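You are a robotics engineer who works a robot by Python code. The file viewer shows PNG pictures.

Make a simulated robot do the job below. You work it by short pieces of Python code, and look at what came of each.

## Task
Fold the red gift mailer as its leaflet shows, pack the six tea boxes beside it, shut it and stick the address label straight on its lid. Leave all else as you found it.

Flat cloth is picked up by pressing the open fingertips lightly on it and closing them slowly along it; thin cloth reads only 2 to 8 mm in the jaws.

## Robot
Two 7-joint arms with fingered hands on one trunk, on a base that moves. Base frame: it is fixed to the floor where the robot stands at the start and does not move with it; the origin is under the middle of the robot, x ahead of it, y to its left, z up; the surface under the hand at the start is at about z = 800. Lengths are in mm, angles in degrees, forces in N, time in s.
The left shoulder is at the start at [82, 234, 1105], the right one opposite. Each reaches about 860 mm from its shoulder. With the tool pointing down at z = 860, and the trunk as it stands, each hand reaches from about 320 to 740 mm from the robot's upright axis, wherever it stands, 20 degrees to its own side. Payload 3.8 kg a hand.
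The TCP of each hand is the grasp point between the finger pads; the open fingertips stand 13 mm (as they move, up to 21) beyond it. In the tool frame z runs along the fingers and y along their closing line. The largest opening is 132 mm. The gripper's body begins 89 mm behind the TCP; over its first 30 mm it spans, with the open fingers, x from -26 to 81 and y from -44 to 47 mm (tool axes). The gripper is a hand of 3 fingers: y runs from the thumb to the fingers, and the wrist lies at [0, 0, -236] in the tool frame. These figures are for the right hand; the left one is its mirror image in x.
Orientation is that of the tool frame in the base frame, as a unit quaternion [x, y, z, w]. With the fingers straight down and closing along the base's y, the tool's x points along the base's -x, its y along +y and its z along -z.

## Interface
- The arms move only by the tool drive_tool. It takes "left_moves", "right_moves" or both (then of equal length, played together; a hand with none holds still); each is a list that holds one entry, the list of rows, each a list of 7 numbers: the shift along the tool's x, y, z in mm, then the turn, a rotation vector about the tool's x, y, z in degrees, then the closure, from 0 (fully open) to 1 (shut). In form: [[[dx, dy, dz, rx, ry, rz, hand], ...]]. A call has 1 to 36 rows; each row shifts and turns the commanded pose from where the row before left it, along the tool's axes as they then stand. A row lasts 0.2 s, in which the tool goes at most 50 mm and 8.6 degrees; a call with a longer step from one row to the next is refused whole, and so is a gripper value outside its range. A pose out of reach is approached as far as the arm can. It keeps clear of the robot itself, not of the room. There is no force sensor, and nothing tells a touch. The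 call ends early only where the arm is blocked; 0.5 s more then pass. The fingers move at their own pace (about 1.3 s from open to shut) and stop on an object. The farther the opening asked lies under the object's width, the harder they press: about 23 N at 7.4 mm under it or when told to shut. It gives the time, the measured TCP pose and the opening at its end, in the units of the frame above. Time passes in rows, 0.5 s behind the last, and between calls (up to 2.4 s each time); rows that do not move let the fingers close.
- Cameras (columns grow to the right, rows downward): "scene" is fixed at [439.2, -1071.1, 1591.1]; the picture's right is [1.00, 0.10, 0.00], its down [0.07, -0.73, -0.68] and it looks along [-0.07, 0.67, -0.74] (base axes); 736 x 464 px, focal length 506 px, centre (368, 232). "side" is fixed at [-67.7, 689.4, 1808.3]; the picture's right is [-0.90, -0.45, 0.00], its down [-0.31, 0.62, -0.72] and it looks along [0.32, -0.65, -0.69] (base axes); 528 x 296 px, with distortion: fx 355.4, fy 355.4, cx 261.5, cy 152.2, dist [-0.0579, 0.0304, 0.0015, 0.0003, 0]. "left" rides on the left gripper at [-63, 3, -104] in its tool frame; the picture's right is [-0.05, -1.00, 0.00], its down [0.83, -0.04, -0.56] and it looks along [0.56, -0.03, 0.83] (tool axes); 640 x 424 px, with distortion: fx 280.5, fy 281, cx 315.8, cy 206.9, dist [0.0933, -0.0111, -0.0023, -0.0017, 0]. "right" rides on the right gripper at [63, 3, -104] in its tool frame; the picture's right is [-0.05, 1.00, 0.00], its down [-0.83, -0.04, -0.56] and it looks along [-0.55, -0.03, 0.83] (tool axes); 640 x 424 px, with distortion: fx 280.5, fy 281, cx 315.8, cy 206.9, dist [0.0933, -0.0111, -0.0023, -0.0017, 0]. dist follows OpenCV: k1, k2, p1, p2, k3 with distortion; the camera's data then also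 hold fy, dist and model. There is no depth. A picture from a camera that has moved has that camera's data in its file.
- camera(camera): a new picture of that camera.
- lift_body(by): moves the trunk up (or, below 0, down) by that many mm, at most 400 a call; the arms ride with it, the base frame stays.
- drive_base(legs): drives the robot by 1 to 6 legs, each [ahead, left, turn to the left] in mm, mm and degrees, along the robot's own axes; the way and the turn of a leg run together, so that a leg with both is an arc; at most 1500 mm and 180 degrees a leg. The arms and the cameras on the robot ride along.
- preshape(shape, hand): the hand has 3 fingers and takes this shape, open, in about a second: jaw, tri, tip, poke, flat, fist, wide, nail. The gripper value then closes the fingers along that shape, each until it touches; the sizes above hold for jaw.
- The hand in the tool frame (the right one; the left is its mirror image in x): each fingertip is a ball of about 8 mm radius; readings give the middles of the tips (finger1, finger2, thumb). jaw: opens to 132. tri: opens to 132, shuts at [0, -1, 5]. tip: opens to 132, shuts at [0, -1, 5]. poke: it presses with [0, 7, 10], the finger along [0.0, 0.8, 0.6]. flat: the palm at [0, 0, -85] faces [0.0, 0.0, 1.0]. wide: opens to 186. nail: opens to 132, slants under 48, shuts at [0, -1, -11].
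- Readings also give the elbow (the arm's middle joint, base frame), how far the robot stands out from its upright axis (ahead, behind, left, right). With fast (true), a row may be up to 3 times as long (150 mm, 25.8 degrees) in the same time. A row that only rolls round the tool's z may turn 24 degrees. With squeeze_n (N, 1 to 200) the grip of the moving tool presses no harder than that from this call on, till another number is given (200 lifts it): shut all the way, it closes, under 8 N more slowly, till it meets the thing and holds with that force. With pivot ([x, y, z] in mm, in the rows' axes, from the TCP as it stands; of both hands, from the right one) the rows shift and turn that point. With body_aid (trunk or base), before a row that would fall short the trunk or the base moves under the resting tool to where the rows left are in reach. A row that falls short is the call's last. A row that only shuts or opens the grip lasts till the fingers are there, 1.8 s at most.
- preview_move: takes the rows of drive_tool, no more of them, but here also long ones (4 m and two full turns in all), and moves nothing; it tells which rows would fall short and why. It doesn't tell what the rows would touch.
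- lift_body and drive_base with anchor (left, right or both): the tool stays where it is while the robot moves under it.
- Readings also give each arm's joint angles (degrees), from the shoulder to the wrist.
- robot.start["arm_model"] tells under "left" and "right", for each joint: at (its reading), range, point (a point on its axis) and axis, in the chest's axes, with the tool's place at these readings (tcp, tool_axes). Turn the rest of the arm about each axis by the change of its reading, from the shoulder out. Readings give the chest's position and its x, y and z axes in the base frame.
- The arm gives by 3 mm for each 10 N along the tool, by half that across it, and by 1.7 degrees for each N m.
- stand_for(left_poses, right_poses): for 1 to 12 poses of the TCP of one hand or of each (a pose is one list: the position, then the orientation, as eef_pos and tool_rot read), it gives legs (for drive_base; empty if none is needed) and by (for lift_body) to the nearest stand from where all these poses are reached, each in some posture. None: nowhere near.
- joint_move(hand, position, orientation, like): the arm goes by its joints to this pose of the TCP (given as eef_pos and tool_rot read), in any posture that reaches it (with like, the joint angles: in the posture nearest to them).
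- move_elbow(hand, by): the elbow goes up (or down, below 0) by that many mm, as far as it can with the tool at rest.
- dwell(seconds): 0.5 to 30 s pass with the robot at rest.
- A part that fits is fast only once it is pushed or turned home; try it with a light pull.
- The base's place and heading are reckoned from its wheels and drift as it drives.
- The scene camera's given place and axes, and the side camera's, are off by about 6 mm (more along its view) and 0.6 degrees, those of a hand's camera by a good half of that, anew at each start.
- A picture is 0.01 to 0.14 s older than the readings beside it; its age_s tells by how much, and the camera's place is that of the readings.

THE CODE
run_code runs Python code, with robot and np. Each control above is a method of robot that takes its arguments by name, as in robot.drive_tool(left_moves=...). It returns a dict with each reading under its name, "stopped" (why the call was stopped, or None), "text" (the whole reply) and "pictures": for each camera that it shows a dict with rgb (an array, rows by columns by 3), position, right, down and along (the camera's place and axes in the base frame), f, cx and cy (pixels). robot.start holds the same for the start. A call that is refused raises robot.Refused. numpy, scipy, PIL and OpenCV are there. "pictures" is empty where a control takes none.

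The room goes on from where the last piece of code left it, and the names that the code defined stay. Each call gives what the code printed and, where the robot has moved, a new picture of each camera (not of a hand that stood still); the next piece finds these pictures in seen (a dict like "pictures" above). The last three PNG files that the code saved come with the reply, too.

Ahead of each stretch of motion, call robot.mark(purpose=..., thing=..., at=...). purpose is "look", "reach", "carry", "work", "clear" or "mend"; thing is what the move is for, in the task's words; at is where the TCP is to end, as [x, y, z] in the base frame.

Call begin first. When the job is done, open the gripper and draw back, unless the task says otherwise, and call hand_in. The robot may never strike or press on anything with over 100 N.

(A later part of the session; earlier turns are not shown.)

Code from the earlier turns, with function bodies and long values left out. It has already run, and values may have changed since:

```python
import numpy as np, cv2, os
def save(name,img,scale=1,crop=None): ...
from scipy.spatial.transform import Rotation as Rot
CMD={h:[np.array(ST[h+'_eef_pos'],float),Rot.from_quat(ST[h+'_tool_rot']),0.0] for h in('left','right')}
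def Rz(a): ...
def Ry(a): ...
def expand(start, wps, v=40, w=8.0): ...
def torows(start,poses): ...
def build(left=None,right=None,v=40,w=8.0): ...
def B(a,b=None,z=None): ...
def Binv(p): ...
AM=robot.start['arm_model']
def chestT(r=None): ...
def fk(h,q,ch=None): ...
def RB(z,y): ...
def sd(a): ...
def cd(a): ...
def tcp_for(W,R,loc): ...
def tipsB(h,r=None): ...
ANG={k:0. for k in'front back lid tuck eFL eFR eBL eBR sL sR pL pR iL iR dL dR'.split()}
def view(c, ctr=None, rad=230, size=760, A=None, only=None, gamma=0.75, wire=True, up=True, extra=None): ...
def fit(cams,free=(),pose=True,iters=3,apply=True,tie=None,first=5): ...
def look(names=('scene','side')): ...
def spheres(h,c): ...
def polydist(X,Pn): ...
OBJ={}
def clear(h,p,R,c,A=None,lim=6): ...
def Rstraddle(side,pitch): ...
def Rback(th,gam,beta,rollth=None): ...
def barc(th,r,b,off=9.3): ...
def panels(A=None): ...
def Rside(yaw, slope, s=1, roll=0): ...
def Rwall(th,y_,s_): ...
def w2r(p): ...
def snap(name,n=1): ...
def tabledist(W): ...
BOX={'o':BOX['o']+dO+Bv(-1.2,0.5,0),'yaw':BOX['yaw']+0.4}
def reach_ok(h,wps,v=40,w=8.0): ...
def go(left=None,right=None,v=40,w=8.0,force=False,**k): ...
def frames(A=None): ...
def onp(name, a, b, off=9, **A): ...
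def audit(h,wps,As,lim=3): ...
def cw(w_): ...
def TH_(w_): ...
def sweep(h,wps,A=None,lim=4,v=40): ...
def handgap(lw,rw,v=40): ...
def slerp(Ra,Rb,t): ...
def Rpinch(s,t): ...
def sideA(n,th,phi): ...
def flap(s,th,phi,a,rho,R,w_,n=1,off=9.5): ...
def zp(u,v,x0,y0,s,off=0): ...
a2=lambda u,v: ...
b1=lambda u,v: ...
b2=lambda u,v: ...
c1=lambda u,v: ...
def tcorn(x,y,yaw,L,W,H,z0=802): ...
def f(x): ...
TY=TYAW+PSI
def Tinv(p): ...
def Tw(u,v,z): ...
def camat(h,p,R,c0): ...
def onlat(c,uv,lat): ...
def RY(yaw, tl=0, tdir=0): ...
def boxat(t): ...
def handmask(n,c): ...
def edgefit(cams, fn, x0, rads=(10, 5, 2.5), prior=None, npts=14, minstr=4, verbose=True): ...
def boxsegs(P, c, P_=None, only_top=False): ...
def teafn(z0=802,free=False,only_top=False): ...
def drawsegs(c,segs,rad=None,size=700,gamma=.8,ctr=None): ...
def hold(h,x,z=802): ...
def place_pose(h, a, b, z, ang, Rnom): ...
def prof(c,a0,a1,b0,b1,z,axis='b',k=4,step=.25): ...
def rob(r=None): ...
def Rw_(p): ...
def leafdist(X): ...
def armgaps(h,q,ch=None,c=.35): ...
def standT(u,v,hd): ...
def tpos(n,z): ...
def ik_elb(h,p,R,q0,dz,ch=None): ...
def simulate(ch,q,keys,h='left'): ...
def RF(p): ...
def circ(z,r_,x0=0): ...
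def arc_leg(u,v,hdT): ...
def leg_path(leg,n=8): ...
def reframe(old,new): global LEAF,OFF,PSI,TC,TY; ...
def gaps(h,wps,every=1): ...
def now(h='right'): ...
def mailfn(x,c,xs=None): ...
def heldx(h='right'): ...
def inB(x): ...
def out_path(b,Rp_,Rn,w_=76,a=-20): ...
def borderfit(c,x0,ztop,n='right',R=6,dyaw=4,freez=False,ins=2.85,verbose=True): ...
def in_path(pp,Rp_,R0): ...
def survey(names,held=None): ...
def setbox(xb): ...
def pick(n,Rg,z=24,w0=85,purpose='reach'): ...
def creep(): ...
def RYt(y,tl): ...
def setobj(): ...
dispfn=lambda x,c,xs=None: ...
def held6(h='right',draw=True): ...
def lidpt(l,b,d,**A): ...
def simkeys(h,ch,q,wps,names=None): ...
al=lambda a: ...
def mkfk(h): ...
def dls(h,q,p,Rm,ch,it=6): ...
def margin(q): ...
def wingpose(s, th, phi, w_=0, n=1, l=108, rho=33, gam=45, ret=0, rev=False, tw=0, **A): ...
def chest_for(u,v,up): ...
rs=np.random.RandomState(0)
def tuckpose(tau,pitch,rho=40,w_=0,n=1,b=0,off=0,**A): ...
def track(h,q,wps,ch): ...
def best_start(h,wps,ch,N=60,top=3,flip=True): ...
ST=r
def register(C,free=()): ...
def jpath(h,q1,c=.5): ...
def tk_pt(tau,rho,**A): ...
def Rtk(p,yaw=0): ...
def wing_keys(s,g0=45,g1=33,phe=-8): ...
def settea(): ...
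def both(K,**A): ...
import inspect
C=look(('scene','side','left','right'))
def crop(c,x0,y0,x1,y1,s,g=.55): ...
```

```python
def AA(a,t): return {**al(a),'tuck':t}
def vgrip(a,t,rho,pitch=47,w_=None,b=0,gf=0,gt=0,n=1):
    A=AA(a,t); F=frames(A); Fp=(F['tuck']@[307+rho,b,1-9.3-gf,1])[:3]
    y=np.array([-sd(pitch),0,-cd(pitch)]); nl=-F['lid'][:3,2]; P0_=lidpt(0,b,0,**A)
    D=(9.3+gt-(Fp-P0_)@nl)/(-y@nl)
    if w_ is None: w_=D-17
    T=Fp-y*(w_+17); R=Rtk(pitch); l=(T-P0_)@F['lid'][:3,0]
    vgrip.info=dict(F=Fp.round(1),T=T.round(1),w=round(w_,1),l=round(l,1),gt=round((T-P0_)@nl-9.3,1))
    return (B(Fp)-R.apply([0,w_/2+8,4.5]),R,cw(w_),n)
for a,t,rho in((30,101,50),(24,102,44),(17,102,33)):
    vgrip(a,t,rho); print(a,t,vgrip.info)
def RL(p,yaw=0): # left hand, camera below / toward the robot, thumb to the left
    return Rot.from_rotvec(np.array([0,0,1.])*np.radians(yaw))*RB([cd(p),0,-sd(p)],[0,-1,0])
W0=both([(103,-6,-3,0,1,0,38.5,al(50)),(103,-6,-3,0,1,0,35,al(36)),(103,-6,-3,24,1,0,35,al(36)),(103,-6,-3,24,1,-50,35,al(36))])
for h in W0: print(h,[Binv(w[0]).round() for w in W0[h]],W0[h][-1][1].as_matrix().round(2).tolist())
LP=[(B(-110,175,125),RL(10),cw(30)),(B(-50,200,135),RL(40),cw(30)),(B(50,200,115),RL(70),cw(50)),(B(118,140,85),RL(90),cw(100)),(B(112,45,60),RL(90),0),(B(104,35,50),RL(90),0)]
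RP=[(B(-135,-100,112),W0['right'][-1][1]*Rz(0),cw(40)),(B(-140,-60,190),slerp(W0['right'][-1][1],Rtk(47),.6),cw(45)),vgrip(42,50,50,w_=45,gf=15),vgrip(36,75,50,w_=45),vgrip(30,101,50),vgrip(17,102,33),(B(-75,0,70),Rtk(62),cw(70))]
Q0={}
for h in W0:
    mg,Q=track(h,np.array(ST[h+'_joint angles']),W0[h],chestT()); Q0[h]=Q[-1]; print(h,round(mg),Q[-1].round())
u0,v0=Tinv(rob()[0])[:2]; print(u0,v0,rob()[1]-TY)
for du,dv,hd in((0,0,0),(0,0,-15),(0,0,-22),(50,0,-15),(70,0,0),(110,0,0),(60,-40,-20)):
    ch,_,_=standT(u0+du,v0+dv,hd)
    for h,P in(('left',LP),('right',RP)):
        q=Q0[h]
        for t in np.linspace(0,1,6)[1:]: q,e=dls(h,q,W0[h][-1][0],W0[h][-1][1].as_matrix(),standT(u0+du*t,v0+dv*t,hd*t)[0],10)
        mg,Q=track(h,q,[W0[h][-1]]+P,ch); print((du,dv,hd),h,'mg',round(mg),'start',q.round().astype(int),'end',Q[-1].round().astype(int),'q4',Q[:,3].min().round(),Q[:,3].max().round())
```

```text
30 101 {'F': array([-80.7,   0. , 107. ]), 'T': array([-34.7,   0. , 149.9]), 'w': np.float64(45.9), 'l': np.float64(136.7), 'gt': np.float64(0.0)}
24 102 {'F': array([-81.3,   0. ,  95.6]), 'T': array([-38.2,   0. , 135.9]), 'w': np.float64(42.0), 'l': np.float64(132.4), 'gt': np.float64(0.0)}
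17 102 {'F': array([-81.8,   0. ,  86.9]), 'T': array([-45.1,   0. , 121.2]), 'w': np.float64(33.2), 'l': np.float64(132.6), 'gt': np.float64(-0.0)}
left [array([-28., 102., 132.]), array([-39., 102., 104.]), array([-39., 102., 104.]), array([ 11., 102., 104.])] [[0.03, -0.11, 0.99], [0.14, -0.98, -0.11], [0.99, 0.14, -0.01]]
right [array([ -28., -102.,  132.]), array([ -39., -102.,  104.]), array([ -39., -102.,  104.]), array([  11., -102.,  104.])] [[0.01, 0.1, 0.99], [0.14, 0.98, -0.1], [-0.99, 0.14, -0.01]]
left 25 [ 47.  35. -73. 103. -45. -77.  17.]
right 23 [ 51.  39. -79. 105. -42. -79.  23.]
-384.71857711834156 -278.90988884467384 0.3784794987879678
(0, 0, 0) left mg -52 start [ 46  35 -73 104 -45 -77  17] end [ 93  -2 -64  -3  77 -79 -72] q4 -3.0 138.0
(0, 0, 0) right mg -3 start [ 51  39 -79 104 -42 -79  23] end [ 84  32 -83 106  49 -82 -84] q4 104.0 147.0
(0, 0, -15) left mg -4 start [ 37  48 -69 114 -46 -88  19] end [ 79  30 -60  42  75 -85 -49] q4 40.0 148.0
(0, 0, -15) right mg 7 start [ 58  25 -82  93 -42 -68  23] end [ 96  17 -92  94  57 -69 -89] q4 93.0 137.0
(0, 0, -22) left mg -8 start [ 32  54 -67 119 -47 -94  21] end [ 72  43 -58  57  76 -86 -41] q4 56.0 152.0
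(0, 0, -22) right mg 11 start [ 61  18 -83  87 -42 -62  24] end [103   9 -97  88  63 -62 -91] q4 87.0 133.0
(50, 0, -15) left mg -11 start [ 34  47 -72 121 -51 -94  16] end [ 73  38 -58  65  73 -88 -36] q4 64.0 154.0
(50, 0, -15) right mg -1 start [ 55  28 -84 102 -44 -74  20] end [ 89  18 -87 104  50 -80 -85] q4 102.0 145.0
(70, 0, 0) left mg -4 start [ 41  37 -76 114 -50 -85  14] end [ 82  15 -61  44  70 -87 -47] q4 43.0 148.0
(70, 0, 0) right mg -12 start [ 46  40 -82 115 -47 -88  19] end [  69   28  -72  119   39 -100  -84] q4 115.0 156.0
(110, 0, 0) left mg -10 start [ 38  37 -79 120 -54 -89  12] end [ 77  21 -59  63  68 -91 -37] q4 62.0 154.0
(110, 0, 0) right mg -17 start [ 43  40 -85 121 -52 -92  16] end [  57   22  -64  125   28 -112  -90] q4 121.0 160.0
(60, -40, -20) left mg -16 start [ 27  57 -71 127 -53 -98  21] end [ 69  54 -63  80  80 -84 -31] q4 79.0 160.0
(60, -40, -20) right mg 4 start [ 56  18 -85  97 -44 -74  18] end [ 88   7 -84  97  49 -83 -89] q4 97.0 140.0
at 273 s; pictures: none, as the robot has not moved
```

```python
K0=[(103,-6,-3,0,2,0,36.5,al(42)),(103,-6,-3,0,2,0,35,al(36))]
W0=both(K0); W1=both([(100,-3,0,22,1,0,35,al(36)),(100,-3,0,24,2,52,35,al(36))])
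BP=74
def lback(gap,p=75,z=58,n=1):
    R=RL(p); a=83+gap+(75-z)/np.tan(np.radians(p))+10.3/sd(p)
    return (tcp_for(B(a,BP,z),R,[-12,74,5]),R,0,n)
LP=[(B(-100,165,112),RL(10),cw(30),2),(B(-55,215,118),RL(32),cw(50),3),(B(40,222,100),RL(55),cw(95),3),(B(112,195,72),RL(70),0,2),lback(14,n=2)]
Rw=W1['right'][-1][1]
RP=[(B(-132,-88,112),slerp(Rw,Rtk(47),.16),cw(30),2),(B(-142,-45,150),slerp(Rw,Rtk(47),.48),cw(38),4),(B(-135,30,205),slerp(Rw,Rtk(47),.9),cw(45),5),(B(-122,50,215),Rtk(47),cw(45),1)]
RV=[vgrip(42,50,50,w_=45,gf=10,b=BP),vgrip(38,75,50,w_=45,b=BP),vgrip(30,101,50,b=BP),vgrip(17,102,33,b=BP),(B(-75,BP,70),Rtk(62),cw(70))]
for h,P in(('left',LP),('right',RP+RV)):
    mg,Q=track(h,np.array(ST[h+'_joint angles']),[tuple(CMD[h])]+W0[h]+W1[h]+P,chestT()); print(h,round(mg)); print(Q[::2].round().astype(int))
for a in(36,45,55):
    A={**AA(a,54),'dL':90,'dR':90}; print('alpha',a)
    for h,P in(('left',LP),('right',RP)):
        for i,(p,R,c) in enumerate(expand(W1[h][0][:3],W1[h][1:]+P)):
            x=clear(h,p,R,c,A,10)
            if x: print(h,i,x)
```

```text
left 10
[[ 47  38 -69 119 -29 -86   5]
 [ 43  36 -75 111 -48 -83  15]
 [ 41  34 -76 114 -50 -89  12]
 [ 39  42 -77 125 -47 -90   6]
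 [ 42  55 -71 134 -26 -85   2]
 [ 49  63 -64 133   4 -78  -2]
 [ 61  61 -62 115  33 -70 -15]
 [ 70  53 -64  92  53 -69 -32]
 [ 77  39 -65  64  66 -70 -49]
 [ 82  28 -65  46  69 -73 -55]]
right 3
[[  52   43  -75  121  -27  -87   11]
 [  47   40  -81  113  -46  -85   20]
 [  45   39  -82  116  -47  -92   17]
 [  45   40  -86  125  -48  -96    7]
 [  49   42  -88  133  -39  -98  -10]
 [  57   41  -87  139  -24 -101  -26]
 [  66   38  -82  141   -4 -105  -40]
 [  75   33  -75  137   18 -108  -53]
 [  85   27  -71  129   36 -110  -66]
 [  90   24  -70  120   45 -109  -76]
 [  91   22  -70  107   43 -101  -83]
 [  88   21  -74  107   39  -99  -81]
 [  85   20  -78  103   35  -95  -81]
 [  82   19  -78  100   39  -91  -83]]
alpha 36
left 0 {'tuck': 'f2p 9', 'dL': 'thtip 2'}
left 11 {'back': 'f1d 9', 'eBL': 'f1d 9', 'sL': 'f1d 8'}
right 0 {'tuck': 'f2p 9', 'dR': 'thtip 2'}
right 7 {'tuck': 'thtip 8'}
alpha 45
left 0 {'dL': 'thtip 9'}
left 11 {'back': 'f1d 9', 'eBL': 'f1d 9', 'sL': 'f1d 8'}
right 0 {'dR': 'thtip 9'}
alpha 55
left 11 {'back': 'f1d 9', 'eBL': 'f1d 9', 'sL': 'f1d 8'}
left 13 {'lid': 'cam 9', 'dL': 'cam 9'}
at 273 s; pictures: none, as the robot has not moved
```

```python
def vgrip(a,t,rho,pitch=47,w_=None,b=0,gf=0,gt=0,n=1,lean=0):
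    A=AA(a,t); F=frames(A); Fp=(F['tuck']@[307+rho,b,1-9.3-gf,1])[:3]
    R=Rtk(pitch)*Ry(lean); Mb=(Rz(-BOX['yaw'])*R).as_matrix(); nl=-F['lid'][:3,2]; nt=-F['tuck'][:3,2]; P0_=lidpt(0,b,0,**A)
    x=12 if Mb[:,0]@nt<0 else -12   # the finger that leads
    base=Fp-Mb[:,0]*x; D=(9.3+gt-(base-P0_)@nl)/(-Mb[:,1]@nl)
    if w_ is None: w_=D-17
    T=base-Mb[:,1]*(w_+17); l=(T-P0_)@F['lid'][:3,0]
    vgrip.info=dict(F=Fp.round(1),T=T.round(1),w=round(w_,1),l=round(l,1),gt=round((T-P0_)@nl-9.3,1),x=x)
    return (B(Fp)-R.apply([x,w_/2+8,4.5]),R,cw(w_),n)
print((Rz(-BOX['yaw'])*Rtk(47)*Ry(15)).as_matrix().round(2))
mg,Q=track('right',np.array(ST['right_joint angles']),[tuple(CMD['right'])]+W0['right']+W1['right'],chestT()); qR=Q[-1]
def rpath(x):
    lean=x[0]; Rv=Rtk(47)*Ry(lean)
    return [(B(x[1:4]),Rot.from_rotvec([0,0,np.radians(x[10])])*slerp(Rw,Rv,x[4]),cw(26)),(B(x[5:8]),Rot.from_rotvec([0,0,np.radians(x[11])])*slerp(Rw,Rv,x[8]),cw(35)),(B(-100,45,215),slerp(Rw,Rv,x[9]),cw(45))]
def score(x,show=False):
    P=rpath(x); V=[vgrip(42,50,50,w_=45,gf=10,b=BP,lean=x[0]),vgrip(30,101,50,b=BP,lean=x[0])]
    mg,Q=track('right',qR,[W1['right'][-1]]+P+V,chestT()); cl=99
    for a in(36,45):
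        Pn=panels({**AA(a,54),'dL':90,'dR':90})
        for p,R,c in expand(W1['right'][-1][:3],P,25,12):
            S_,N=spheres('right',c); X=Binv(R.apply(S_[:,:3])+p)
            cl=min(cl,min((polydist(X,Pn[k])-1-S_[:,3]).min() for k in('tuck','front','dR','lid')))
    L=len(expand(W1['right'][-1][:3],P))
    if show: print('mg',round(mg,1),'cl',round(cl,1),'rows',L); print(Q[::2].round().astype(int))
    return min(mg,12)+2*min(cl-10,0)-.25*L
x0=np.array([0,-125,-88,112,.16,-135,-45,170,.5,1,0,0.]); sg=np.array([6,8,15,8,.06,8,20,10,.08,.04,4,4])
import time; t0=time.time(); best=score(x0)
while time.time()-t0<45:
    x=x0+sg*rs.normal(size=12)*(rs.uniform(size=12)<.35); x[9]=min(x[9],1); x[0]=np.clip(x[0],-25,25); s_=score(x)
    if s_>best: best,x0=s_,x
print(x0.round(2),best); score(x0,True)
```

```text
[[-0.18 -0.73  0.66]
 [-0.97 -0.   -0.26]
 [ 0.19 -0.68 -0.71]]
[-2.0640e+01 -1.3514e+02 -1.4332e+02  1.0184e+02  1.0000e-01 -1.5135e+02
  1.2187e+02  1.5014e+02  4.8000e-01  8.6000e-01 -5.2200e+00 -3.9200e+00] 8.25
mg 12.3 cl 14.1 rows 15
[[  44   38  -83  119  -50  -95   15]
 [  41   46  -88  128  -53  -98    9]
 [  45   38  -89  129  -48  -99   -5]
 [  50   30  -89  127  -41 -101  -17]
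 [  55   20  -87  124  -32 -102  -27]
 [  61   11  -84  118  -23 -102  -36]
 [  67   23  -77  128   -5  -96  -49]
 [  74   35  -71  132   16  -87  -62]
 [  83   38  -70  125   35  -80  -77]
 [  85   34  -73  117   37  -76  -84]
 [  80   32  -77  113   30  -72  -83]]
at 273 s; pictures: none, as the robot has not moved
```

```python
def rpath(x):
    lean=x[0]; Rv=Rtk(47)*Ry(lean); Y=lambda d:Rot.from_rotvec([0,0,np.radians(d)])
    return [(B(x[1:4]),Y(x[10])*slerp(Rw,Rv,x[4]),cw(26)),(B(x[5:8]),Y(x[11])*slerp(Rw,Rv,x[8]),cw(35)),(B(x[12],60,195),Y(x[13])*slerp(Rw,Rv,x[9]),cw(45))]
lo=np.array([-20,-140,-85,104,.05,-150,-20,110,.3,.7,-5,-5,-150,-5]); hi=np.array([-10,-112,-40,125,.3,-125,50,170,.7,1,12,15,-115,10])
x0=np.array([-18,-122,-70,110,.16,-138,20,135,.55,.9,3,5,-132,0.]); sg=(hi-lo)/5
t0=time.time(); best=score(x0,True)
while time.time()-t0<40:
    x=np.clip(x0+sg*rs.normal(size=14)*(rs.uniform(size=14)<.3),lo,hi); s_=score(x)
    if s_>best: best,x0=s_,x
np.set_printoptions(suppress=True); print(x0.round(2),best); score(x0,True)
```

```text
mg 7.7 cl 1.6 rows 14
[[ 44  38 -83 119 -50 -95  15]
 [ 46  41 -88 125 -48 -92   7]
 [ 51  42 -91 129 -43 -89  -5]
 [ 58  41 -92 133 -31 -87 -18]
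 [ 67  39 -92 135 -16 -85 -31]
 [ 80  38 -88 136   7 -86 -44]
 [ 92  37 -84 132  31 -84 -57]
 [ 99  36 -82 117  46 -72 -74]
 [ 94  33 -87 114  38 -70 -72]]
[ -15.74 -114.24  -67.8   104.      0.12 -150.     43.64  110.      0.3
    0.7    -0.53    1.12 -130.39   -5.  ] 9.5
mg 12.0 cl 13.2 rows 10
[[  44   38  -83  119  -50  -95   15]
 [  46   37  -87  123  -48  -95    4]
 [  49   30  -89  123  -44  -97   -7]
 [  52   23  -90  121  -39  -98  -17]
 [  60   25  -85  129  -22 -100  -32]
 [  68   26  -78  132   -3 -102  -45]
 [  76   28  -72  129   16  -98  -59]
 [  83   31  -69  121   33  -89  -75]
 [  85   30  -71  115   38  -83  -84]
 [  80   29  -76  111   31  -79  -83]]
at 273 s; pictures: none, as the robot has not moved
```

```python
LEAN=-16; XR=x0.copy(); XR[0]=LEAN
robot.mark(purpose='work',thing='mailer lid with its wings',at=[float(x) for x in W0['right'][-1][0]])
r=go(**W0)
ANG.update(al(36)); ANG['tuck']=53
C=look(('scene','side','left','right'))
def pics(C,ctr=[0,0,80],rad=190,hands=('left','right')):
    save('a.png',np.hstack([view(C['scene'],ctr,rad,760,wire=False),view(C['side'],ctr,rad,760,wire=False)]))
    save('b.png',np.hstack([view(C['scene'],ctr,rad,760),view(C['side'],ctr,rad,760)]))
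    if hands: save('c.png',np.hstack([(255*(C[h]['rgb']/255.)**.6).astype(np.uint8) for h in hands]))
fit(C,free=('lid','tuck'),apply=False)
pics(C)
print(tipsB('left'),tipsB('right'))
```

```text
left pos [352.1  79.3 910.8] err [-0.9  0.8  4.5] rot err [ 0.2 -0.6  0.1] w 6.8 J [42.9, 36.2, -75.0, 112.2, -48.7, -83.3, 13.9] elb [95.0, 398.0, 959.1]
right pos [ 330.8 -126.3  905.3] err [-0.5 -1.2 -1. ] rot err [-0.  -0.2 -0.2] w 6.1 J [47.9, 40.8, -81.6, 113.4, -45.8, -86.0, 20.2] elb [26.0, -382.7, 989.0]
t 274.4 stopped None
pose [383.3 -27.7  -5.4] shift [ 2.2 -0.3  0.7] {'lid': (np.float64(53.5), np.float64(0.2)), 'tuck': (np.float64(52.3), np.float64(0.5))} n {'scene': 234, 'side': 210, 'left': 36, 'right': 36} med 1.42
[[-37.4 101.4  96.6]
 [-37.2 103.7 120.9]
 [-38.8 117.3 106.7]] [[ -36.5 -100.    91.8]
 [ -37.5 -100.6  116. ]
 [ -36.7 -114.4  101.9]]
at 274 s; pictures: scene, right, left, side, a.png, b.png, c.png
```

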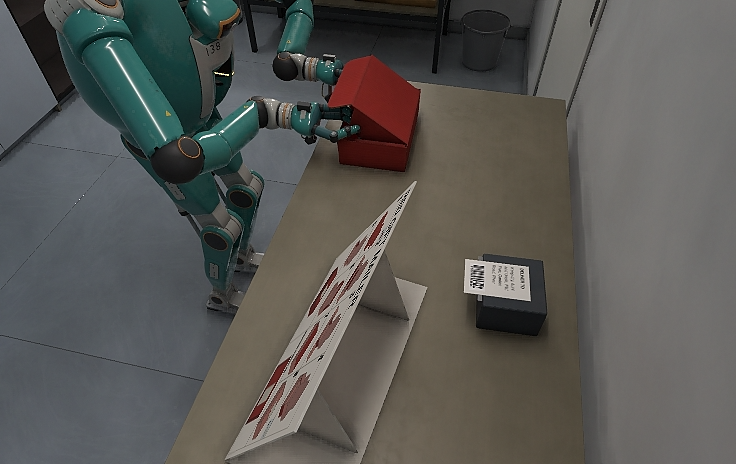

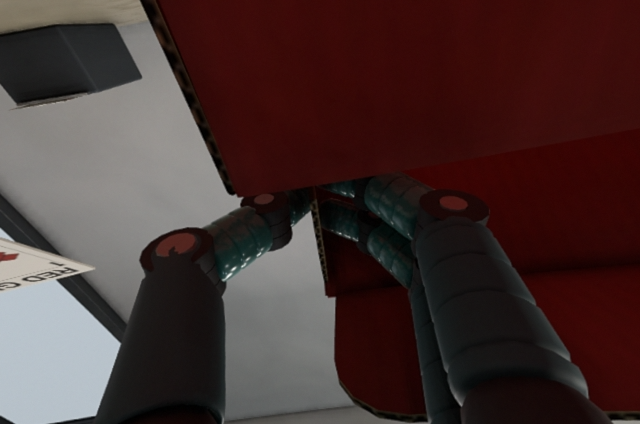

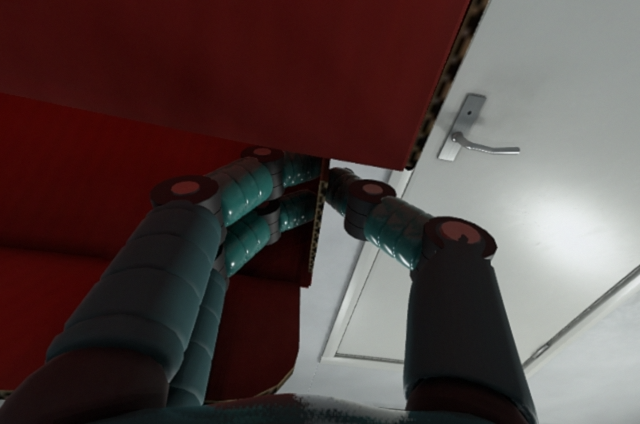

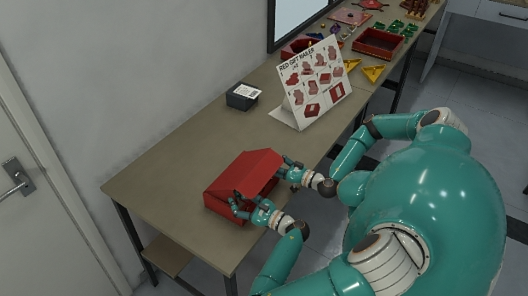

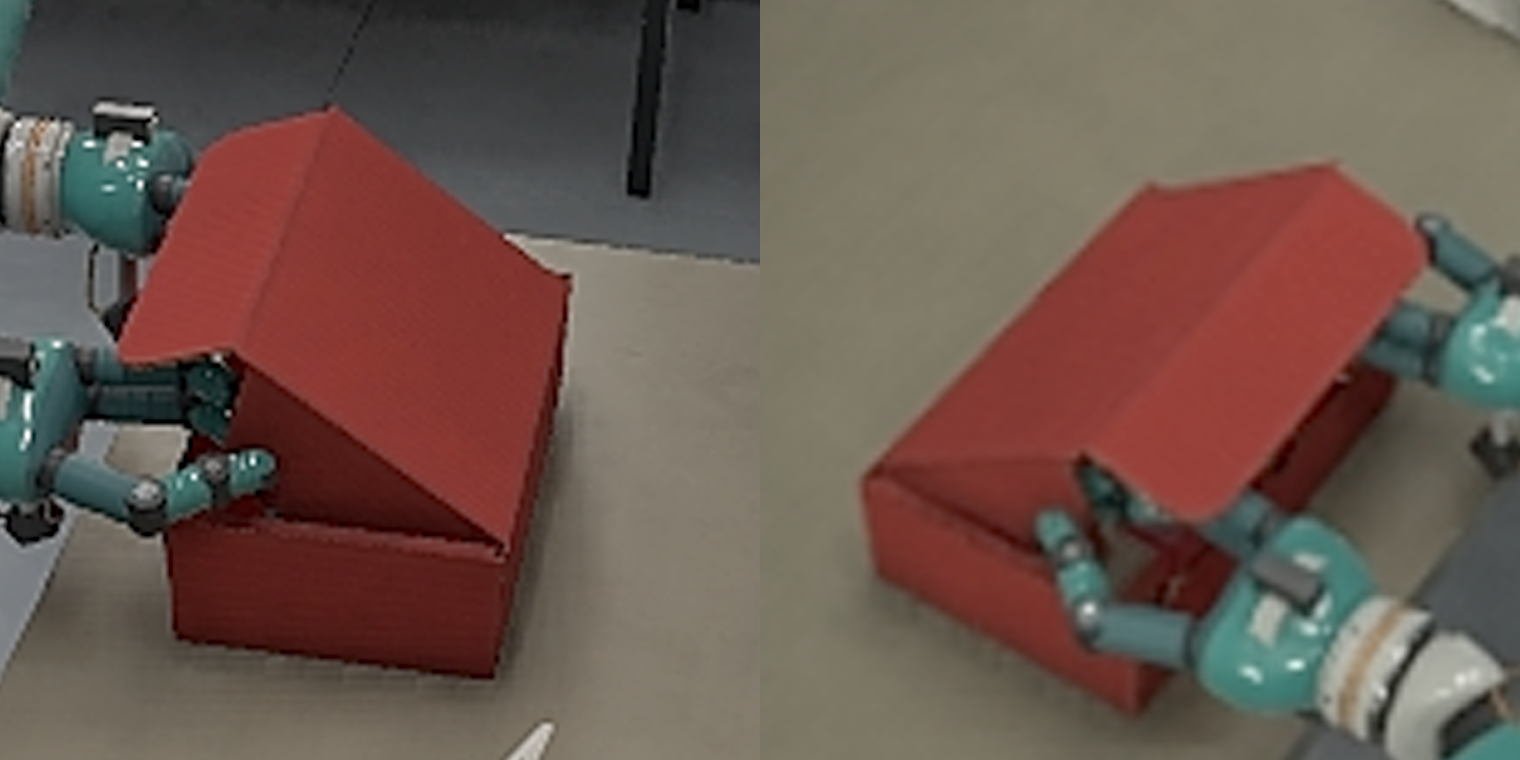

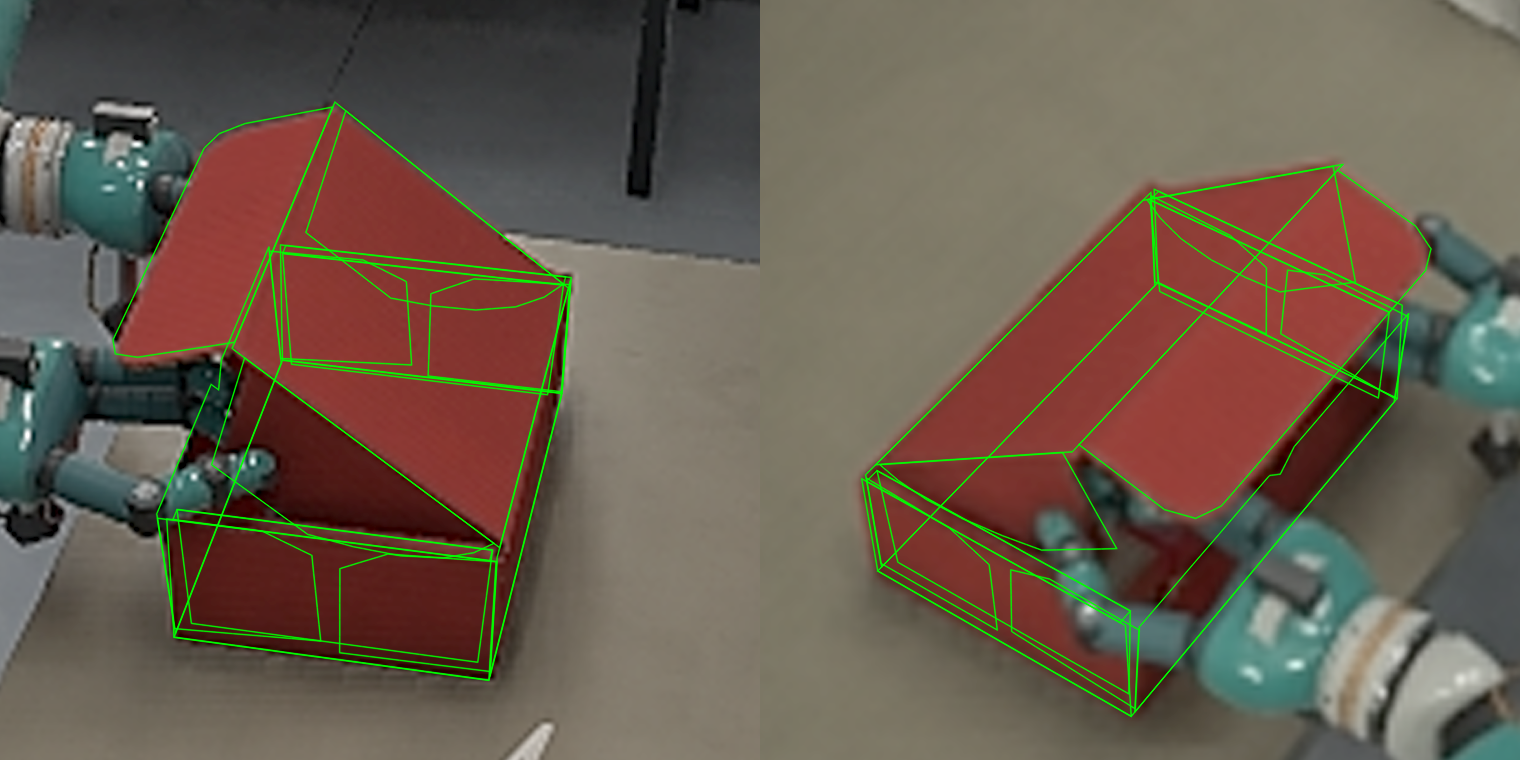

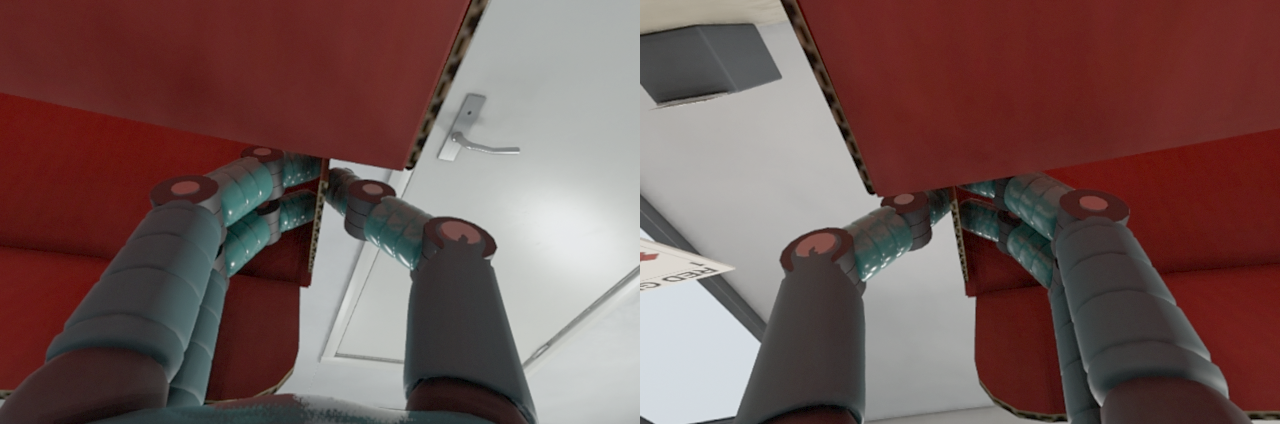

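```python
RP=rpath(XR); RP=[RP[0]+(2,),RP[1]+(4,),RP[2]+(6,)]
lw=W1['left']+LP; rw=W1['right']+RP
print(handgap(lw,rw))
ps,n=build(lw,rw); print(n)
pv=robot.preview_move(left_moves=[torows(CMD['left'],ps['left'])],right_moves=[torows(CMD['right'],ps['right'])]); print(pv['text'][:600])
if 'short' not in pv['text'] or 'no row' in pv['text'].lower():
    robot.mark(purpose='clear',thing='mailer wings',at=[float(x) for x in W1['right'][-1][0]])
    print('ready')
```

```text
[100.  98.  95. 114. 133. 126. 121. 116. 110. 115. 127. 138. 162. 157.
 155.]
15
right hand would fall short: row 12, 13, 14, 15 (row 12: the arm would meet the robot's body; short by 15.0 mm and 6.0 degrees; the last pose is in reach with the trunk moved by -50.0 mm; with body_aid the robot looks for a place from which the rows are in reach)
left fingertips at the last pose, as now bent (base frame): [[508.0, 108.0, 862.0], [531.0, 104.0, 868.0], [521.0, 120.0, 866.0]]
right fingertips at the last pose, as now bent (base frame): [[257.0, 38.0, 987.0], [260.0, 59.0, 999.0], [265.0, 40.0, 1003.0]]
at 274 s; pictures: scene, side
```

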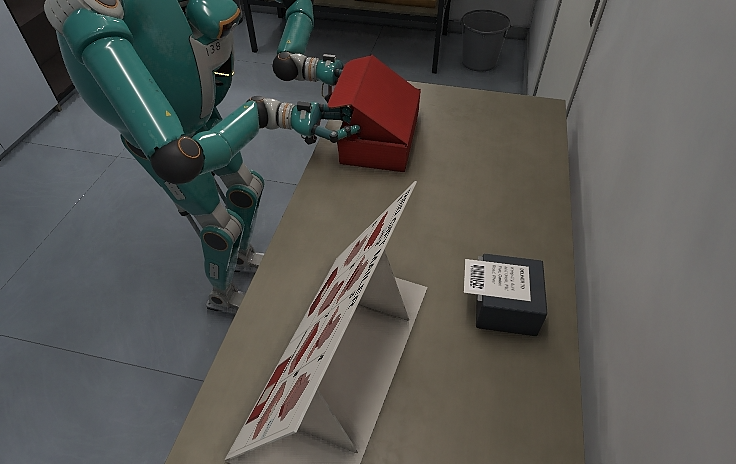

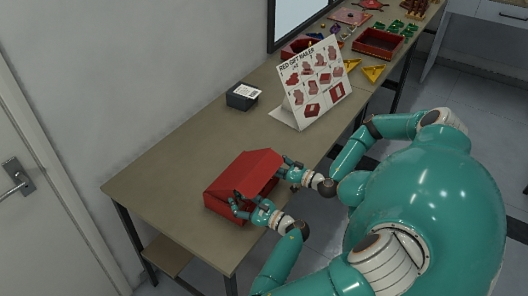

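```python
def prev(h,wps):
    ps=expand(CMD[h],wps); 
    if len(ps)>36: print('cut',len(ps))
    t=robot.preview_move(**{h+'_moves':[torows(CMD[h],ps[:36])]})['text'].split('\n')[0]; print(len(ps),t[:260])
Rv=Rtk(47)*Ry(LEAN)
def RPa(a1=-100,a2=-100,a3=-92,f=(.08,.45,.8)):
    return [(B(a1,-150,118),slerp(Rw,Rv,f[0]),cw(26),2),(B(a2,-140,195),slerp(Rw,Rv,f[1]),cw(32),4),(B(a3,-40,225),slerp(Rw,Rv,f[2]),cw(40),4),(B(-80,55,228),Rv,cw(45),3)]
V=[vgrip(42,50,50,w_=45,gf=10,b=BP,lean=LEAN),vgrip(38,75,50,w_=45,b=BP,lean=LEAN),vgrip(30,101,50,b=BP,lean=LEAN),vgrip(17,102,33,b=BP,lean=LEAN),(B(-75,BP,70),Rtk(62)*Ry(LEAN),cw(70))]
P=RPa(); prev('right',W1['right']+P+V)
mg,Q=track('right',qR,[W1['right'][-1]]+P+V,chestT()); print(mg); print(Q[::2].round().astype(int))
for a in(36,45,55):
    A={**AA(a,53),'dL':90,'dR':90}; print('alpha',a)
    for i,(p,R,c) in enumerate(expand(W1['right'][-1][:3],P)):
        x=clear('right',p,R,c,A,12)
        if x: print(i,x)
```

```text
24 right hand would fall short: row 10 (row 10: joint 4 at its end (1 is at the shoulder); short by 15.0 mm and 7.0 degrees; another posture of the arm reaches the last pose; with body_aid the robot looks for a place from which the rows are in reach)
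-2.5055283610694783
[[ 44  39 -83 120 -50 -95  15]
 [ 44  52 -85 129 -48 -90  13]
 [ 51  60 -87 137 -39 -84   1]
 [ 61  68 -88 144 -26 -77 -11]
 [ 73  70 -88 146  -7 -73 -26]
 [ 88  63 -89 143  15 -72 -42]
 [100  53 -90 135  34 -71 -55]
 [109  41 -90 122  50 -69 -68]
 [106  34 -92 116  46 -68 -66]
 [102  32 -95 114  40 -67 -64]
 [ 98  29 -98 112  33 -67 -62]
 [ 96  31 -98 105  51 -55 -72]]
alpha 36
0 {'tuck': 'f2m 10'}
2 {'tuck': 'f2d 10'}
3 {'tuck': 'f2tip 7'}
alpha 45
4 {'tuck': 'f2tip 11'}
5 {'tuck': 'f2tip 9'}
7 {'tuck': 'f1tip 7'}
8 {'tuck': 'f1tip 3'}
9 {'tuck': 'f1tip 6'}
10 {'tuck': 'f1tip 11'}
alpha 55
14 {'tuck': 'f1tip 11'}
at 274 s; pictures: scene, side
```

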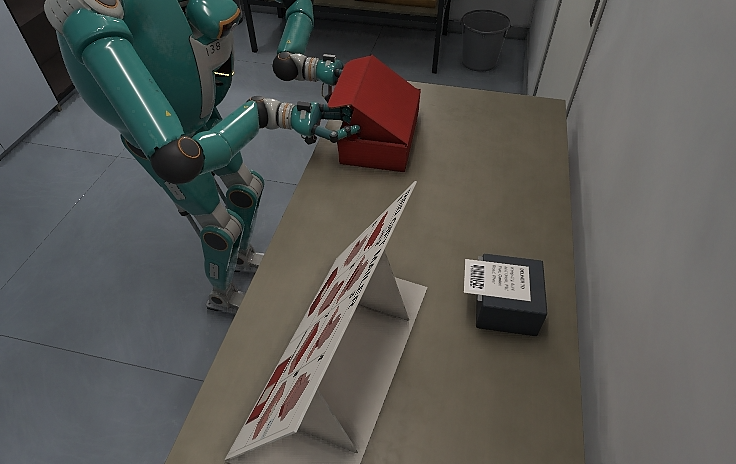

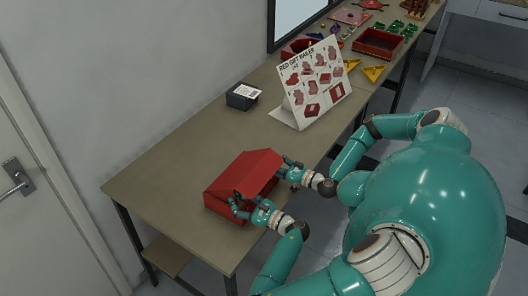

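```python
def test(P,alphas=(36,45,55)):
    prev('right',W1['right']+P+V)
    mg,Q=track('right',qR,[W1['right'][-1]]+P+V,chestT()); print('mg',round(mg),'q4',Q[:,3].max().round(),'j6',Q[:,5].min().round())
    for a in alphas:
        A={**AA(a,53),'dL':90,'dR':90}; print(' alpha',a,[(i,x) for i,x in ((i,clear('right',p,R,c,A,10)) for i,(p,R,c) in enumerate(expand(W1['right'][-1][:3],P))) if x])
R47=Rtk(47)
Pa=[(B(-98,-160,116),slerp(Rw,R47,.08),cw(26),2),(B(-62,-168,190),slerp(Rw,R47,.35),cw(32),3),(B(-52,-100,238),slerp(Rw,R47,.65),cw(40),4),(B(-70,40,236),Rv,cw(45),5)]
test(Pa)
Pb=[(B(-118,-70,108),slerp(Rw,Rv,.16),cw(24),2),(B(-136,20,120),slerp(Rw,Rv,.55),cw(26),5),(B(-128,55,175),slerp(Rw,Rv,.9),cw(35),5),(B(-100,60,205),Rv,cw(45),1)]
test(Pb)
```

```text
24 every row is in reach
mg 3 q4 141.0 j6 -95.0
 alpha 36 []
 alpha 45 [(7, {'tuck': 'f1tip 8'})]
 alpha 55 [(6, {'tuck': 'f2tip 7'}), (7, {'tuck': 'f2tip -5'}), (8, {'tuck': 'f1tip -5'}), (9, {'tuck': 'f1tip -2'}), (10, {'tuck': 'f1tip -3'}), (11, {'tuck': 'f1tip -3'}), (12, {'tuck': 'f1tip -3'}), (13, {'tuck': 'f1tip -0'}), (14, {'tuck': 'f1tip 3'})]
23 right hand would fall short: row 11, 12, 13, 14, 15 (row 11: the arm would meet the robot's body; short by 3.0 mm and 2.0 degrees; another posture of the arm reaches the last pose; with body_aid the robot looks for a place from which the rows are in reach)
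mg 10 q4 134.0 j6 -95.0
 alpha 36 [(7, {'tuck': 'thtip 0'}), (8, {'tuck': 'thtip 1'})]
 alpha 45 [(9, {'tuck': 'thtip 9'}), (10, {'tuck': 'thtip 5'}), (11, {'tuck': 'thtip 9'})]
 alpha 55 [(12, {'tuck': 'thtip 5'}), (13, {'tuck': 'thtip 10'})]
at 274 s; pictures: scene, side
```

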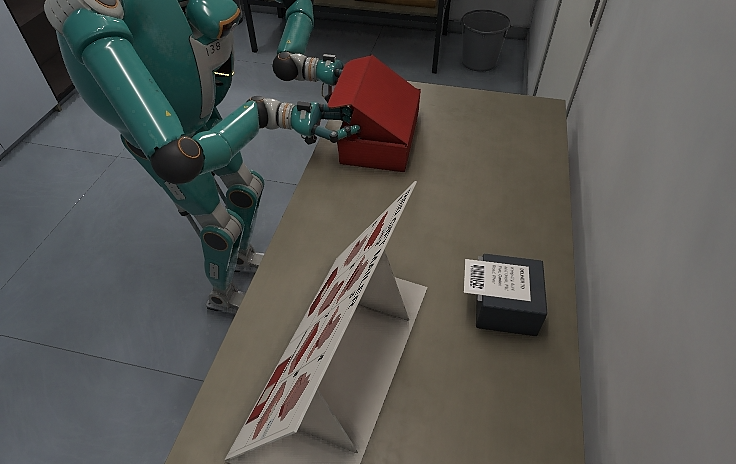

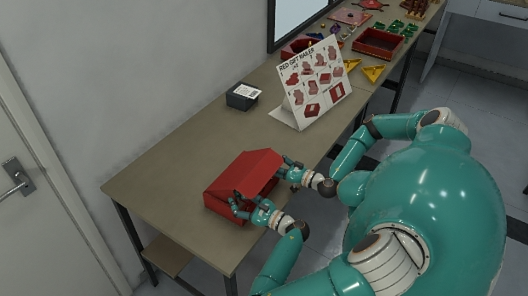

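```python
Pa[1]=(B(-52,-170,188),slerp(Rw,R47,.35),cw(32),4)
robot.mark(purpose='clear',thing='mailer wings',at=[float(x) for x in Pa[1][0]])
LP[1]=LP[1][:3]+(4,)
r=go(left=W1['left']+LP[:2],right=W1['right']+Pa[:2])
ANG.update(al(42)); ANG['dL']=ANG['dR']=88
C=look(('scene','side','left','right'))
fit(C,free=('lid','tuck'),first=10); fit(C,free=('lid','tuck','back'))
pics(C)
print(r['right_fingertips'],r['left_fingertips'])
```

```text
left pos [347.8 191.8 919.6] err [-1.4 -0.4 -0.4] rot err [ 0.1  0.1 -0.2] w 49.8 J [49.1, 63.4, -63.7, 133.2, 4.3, -77.9, -2.8] elb [95.6, 505.4, 1081.4]
right pos [ 310.3 -190.4  989.5] err [-1.   0.6 -0.5] rot err [-0.   0.   0.2] w 32.2 J [64.3, 69.7, -82.9, 138.3, -14.3, -74.5, -11.4] elb [6.8, -472.8, 1143.6]
t 276.7 stopped None
pose [365.7 -25.3  -5.8] shift [-15.3   2.2   0.3] {'lid': (np.float64(40.2), np.float64(0.3)), 'tuck': (np.float64(47.6), np.float64(0.6))} n {'scene': 254, 'side': 230, 'left': 17, 'right': 36} med 1.25
pose [365.5 -25.4  -5.9] shift [-0.2 -0.1 -0.1] {'lid': (np.float64(41.4), np.float64(0.5)), 'tuck': (np.float64(48.7), np.float64(0.7)), 'back': (np.float64(89.7), np.float64(0.3))} n {'scene': 250, 'side': 236, 'left': 17, 'right': 36} med 1.27
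[[11.8, 23.2, 5.0], [-12.4, 24.6, 5.0], [-0.7, -25.0, 4.4]] [[-11.9, 32.8, 4.6], [11.5, 32.7, 4.6], [0.2, -34.6, 4.4]]
at 277 s; pictures: scene, right, left, side, a.png, b.png, c.png
```

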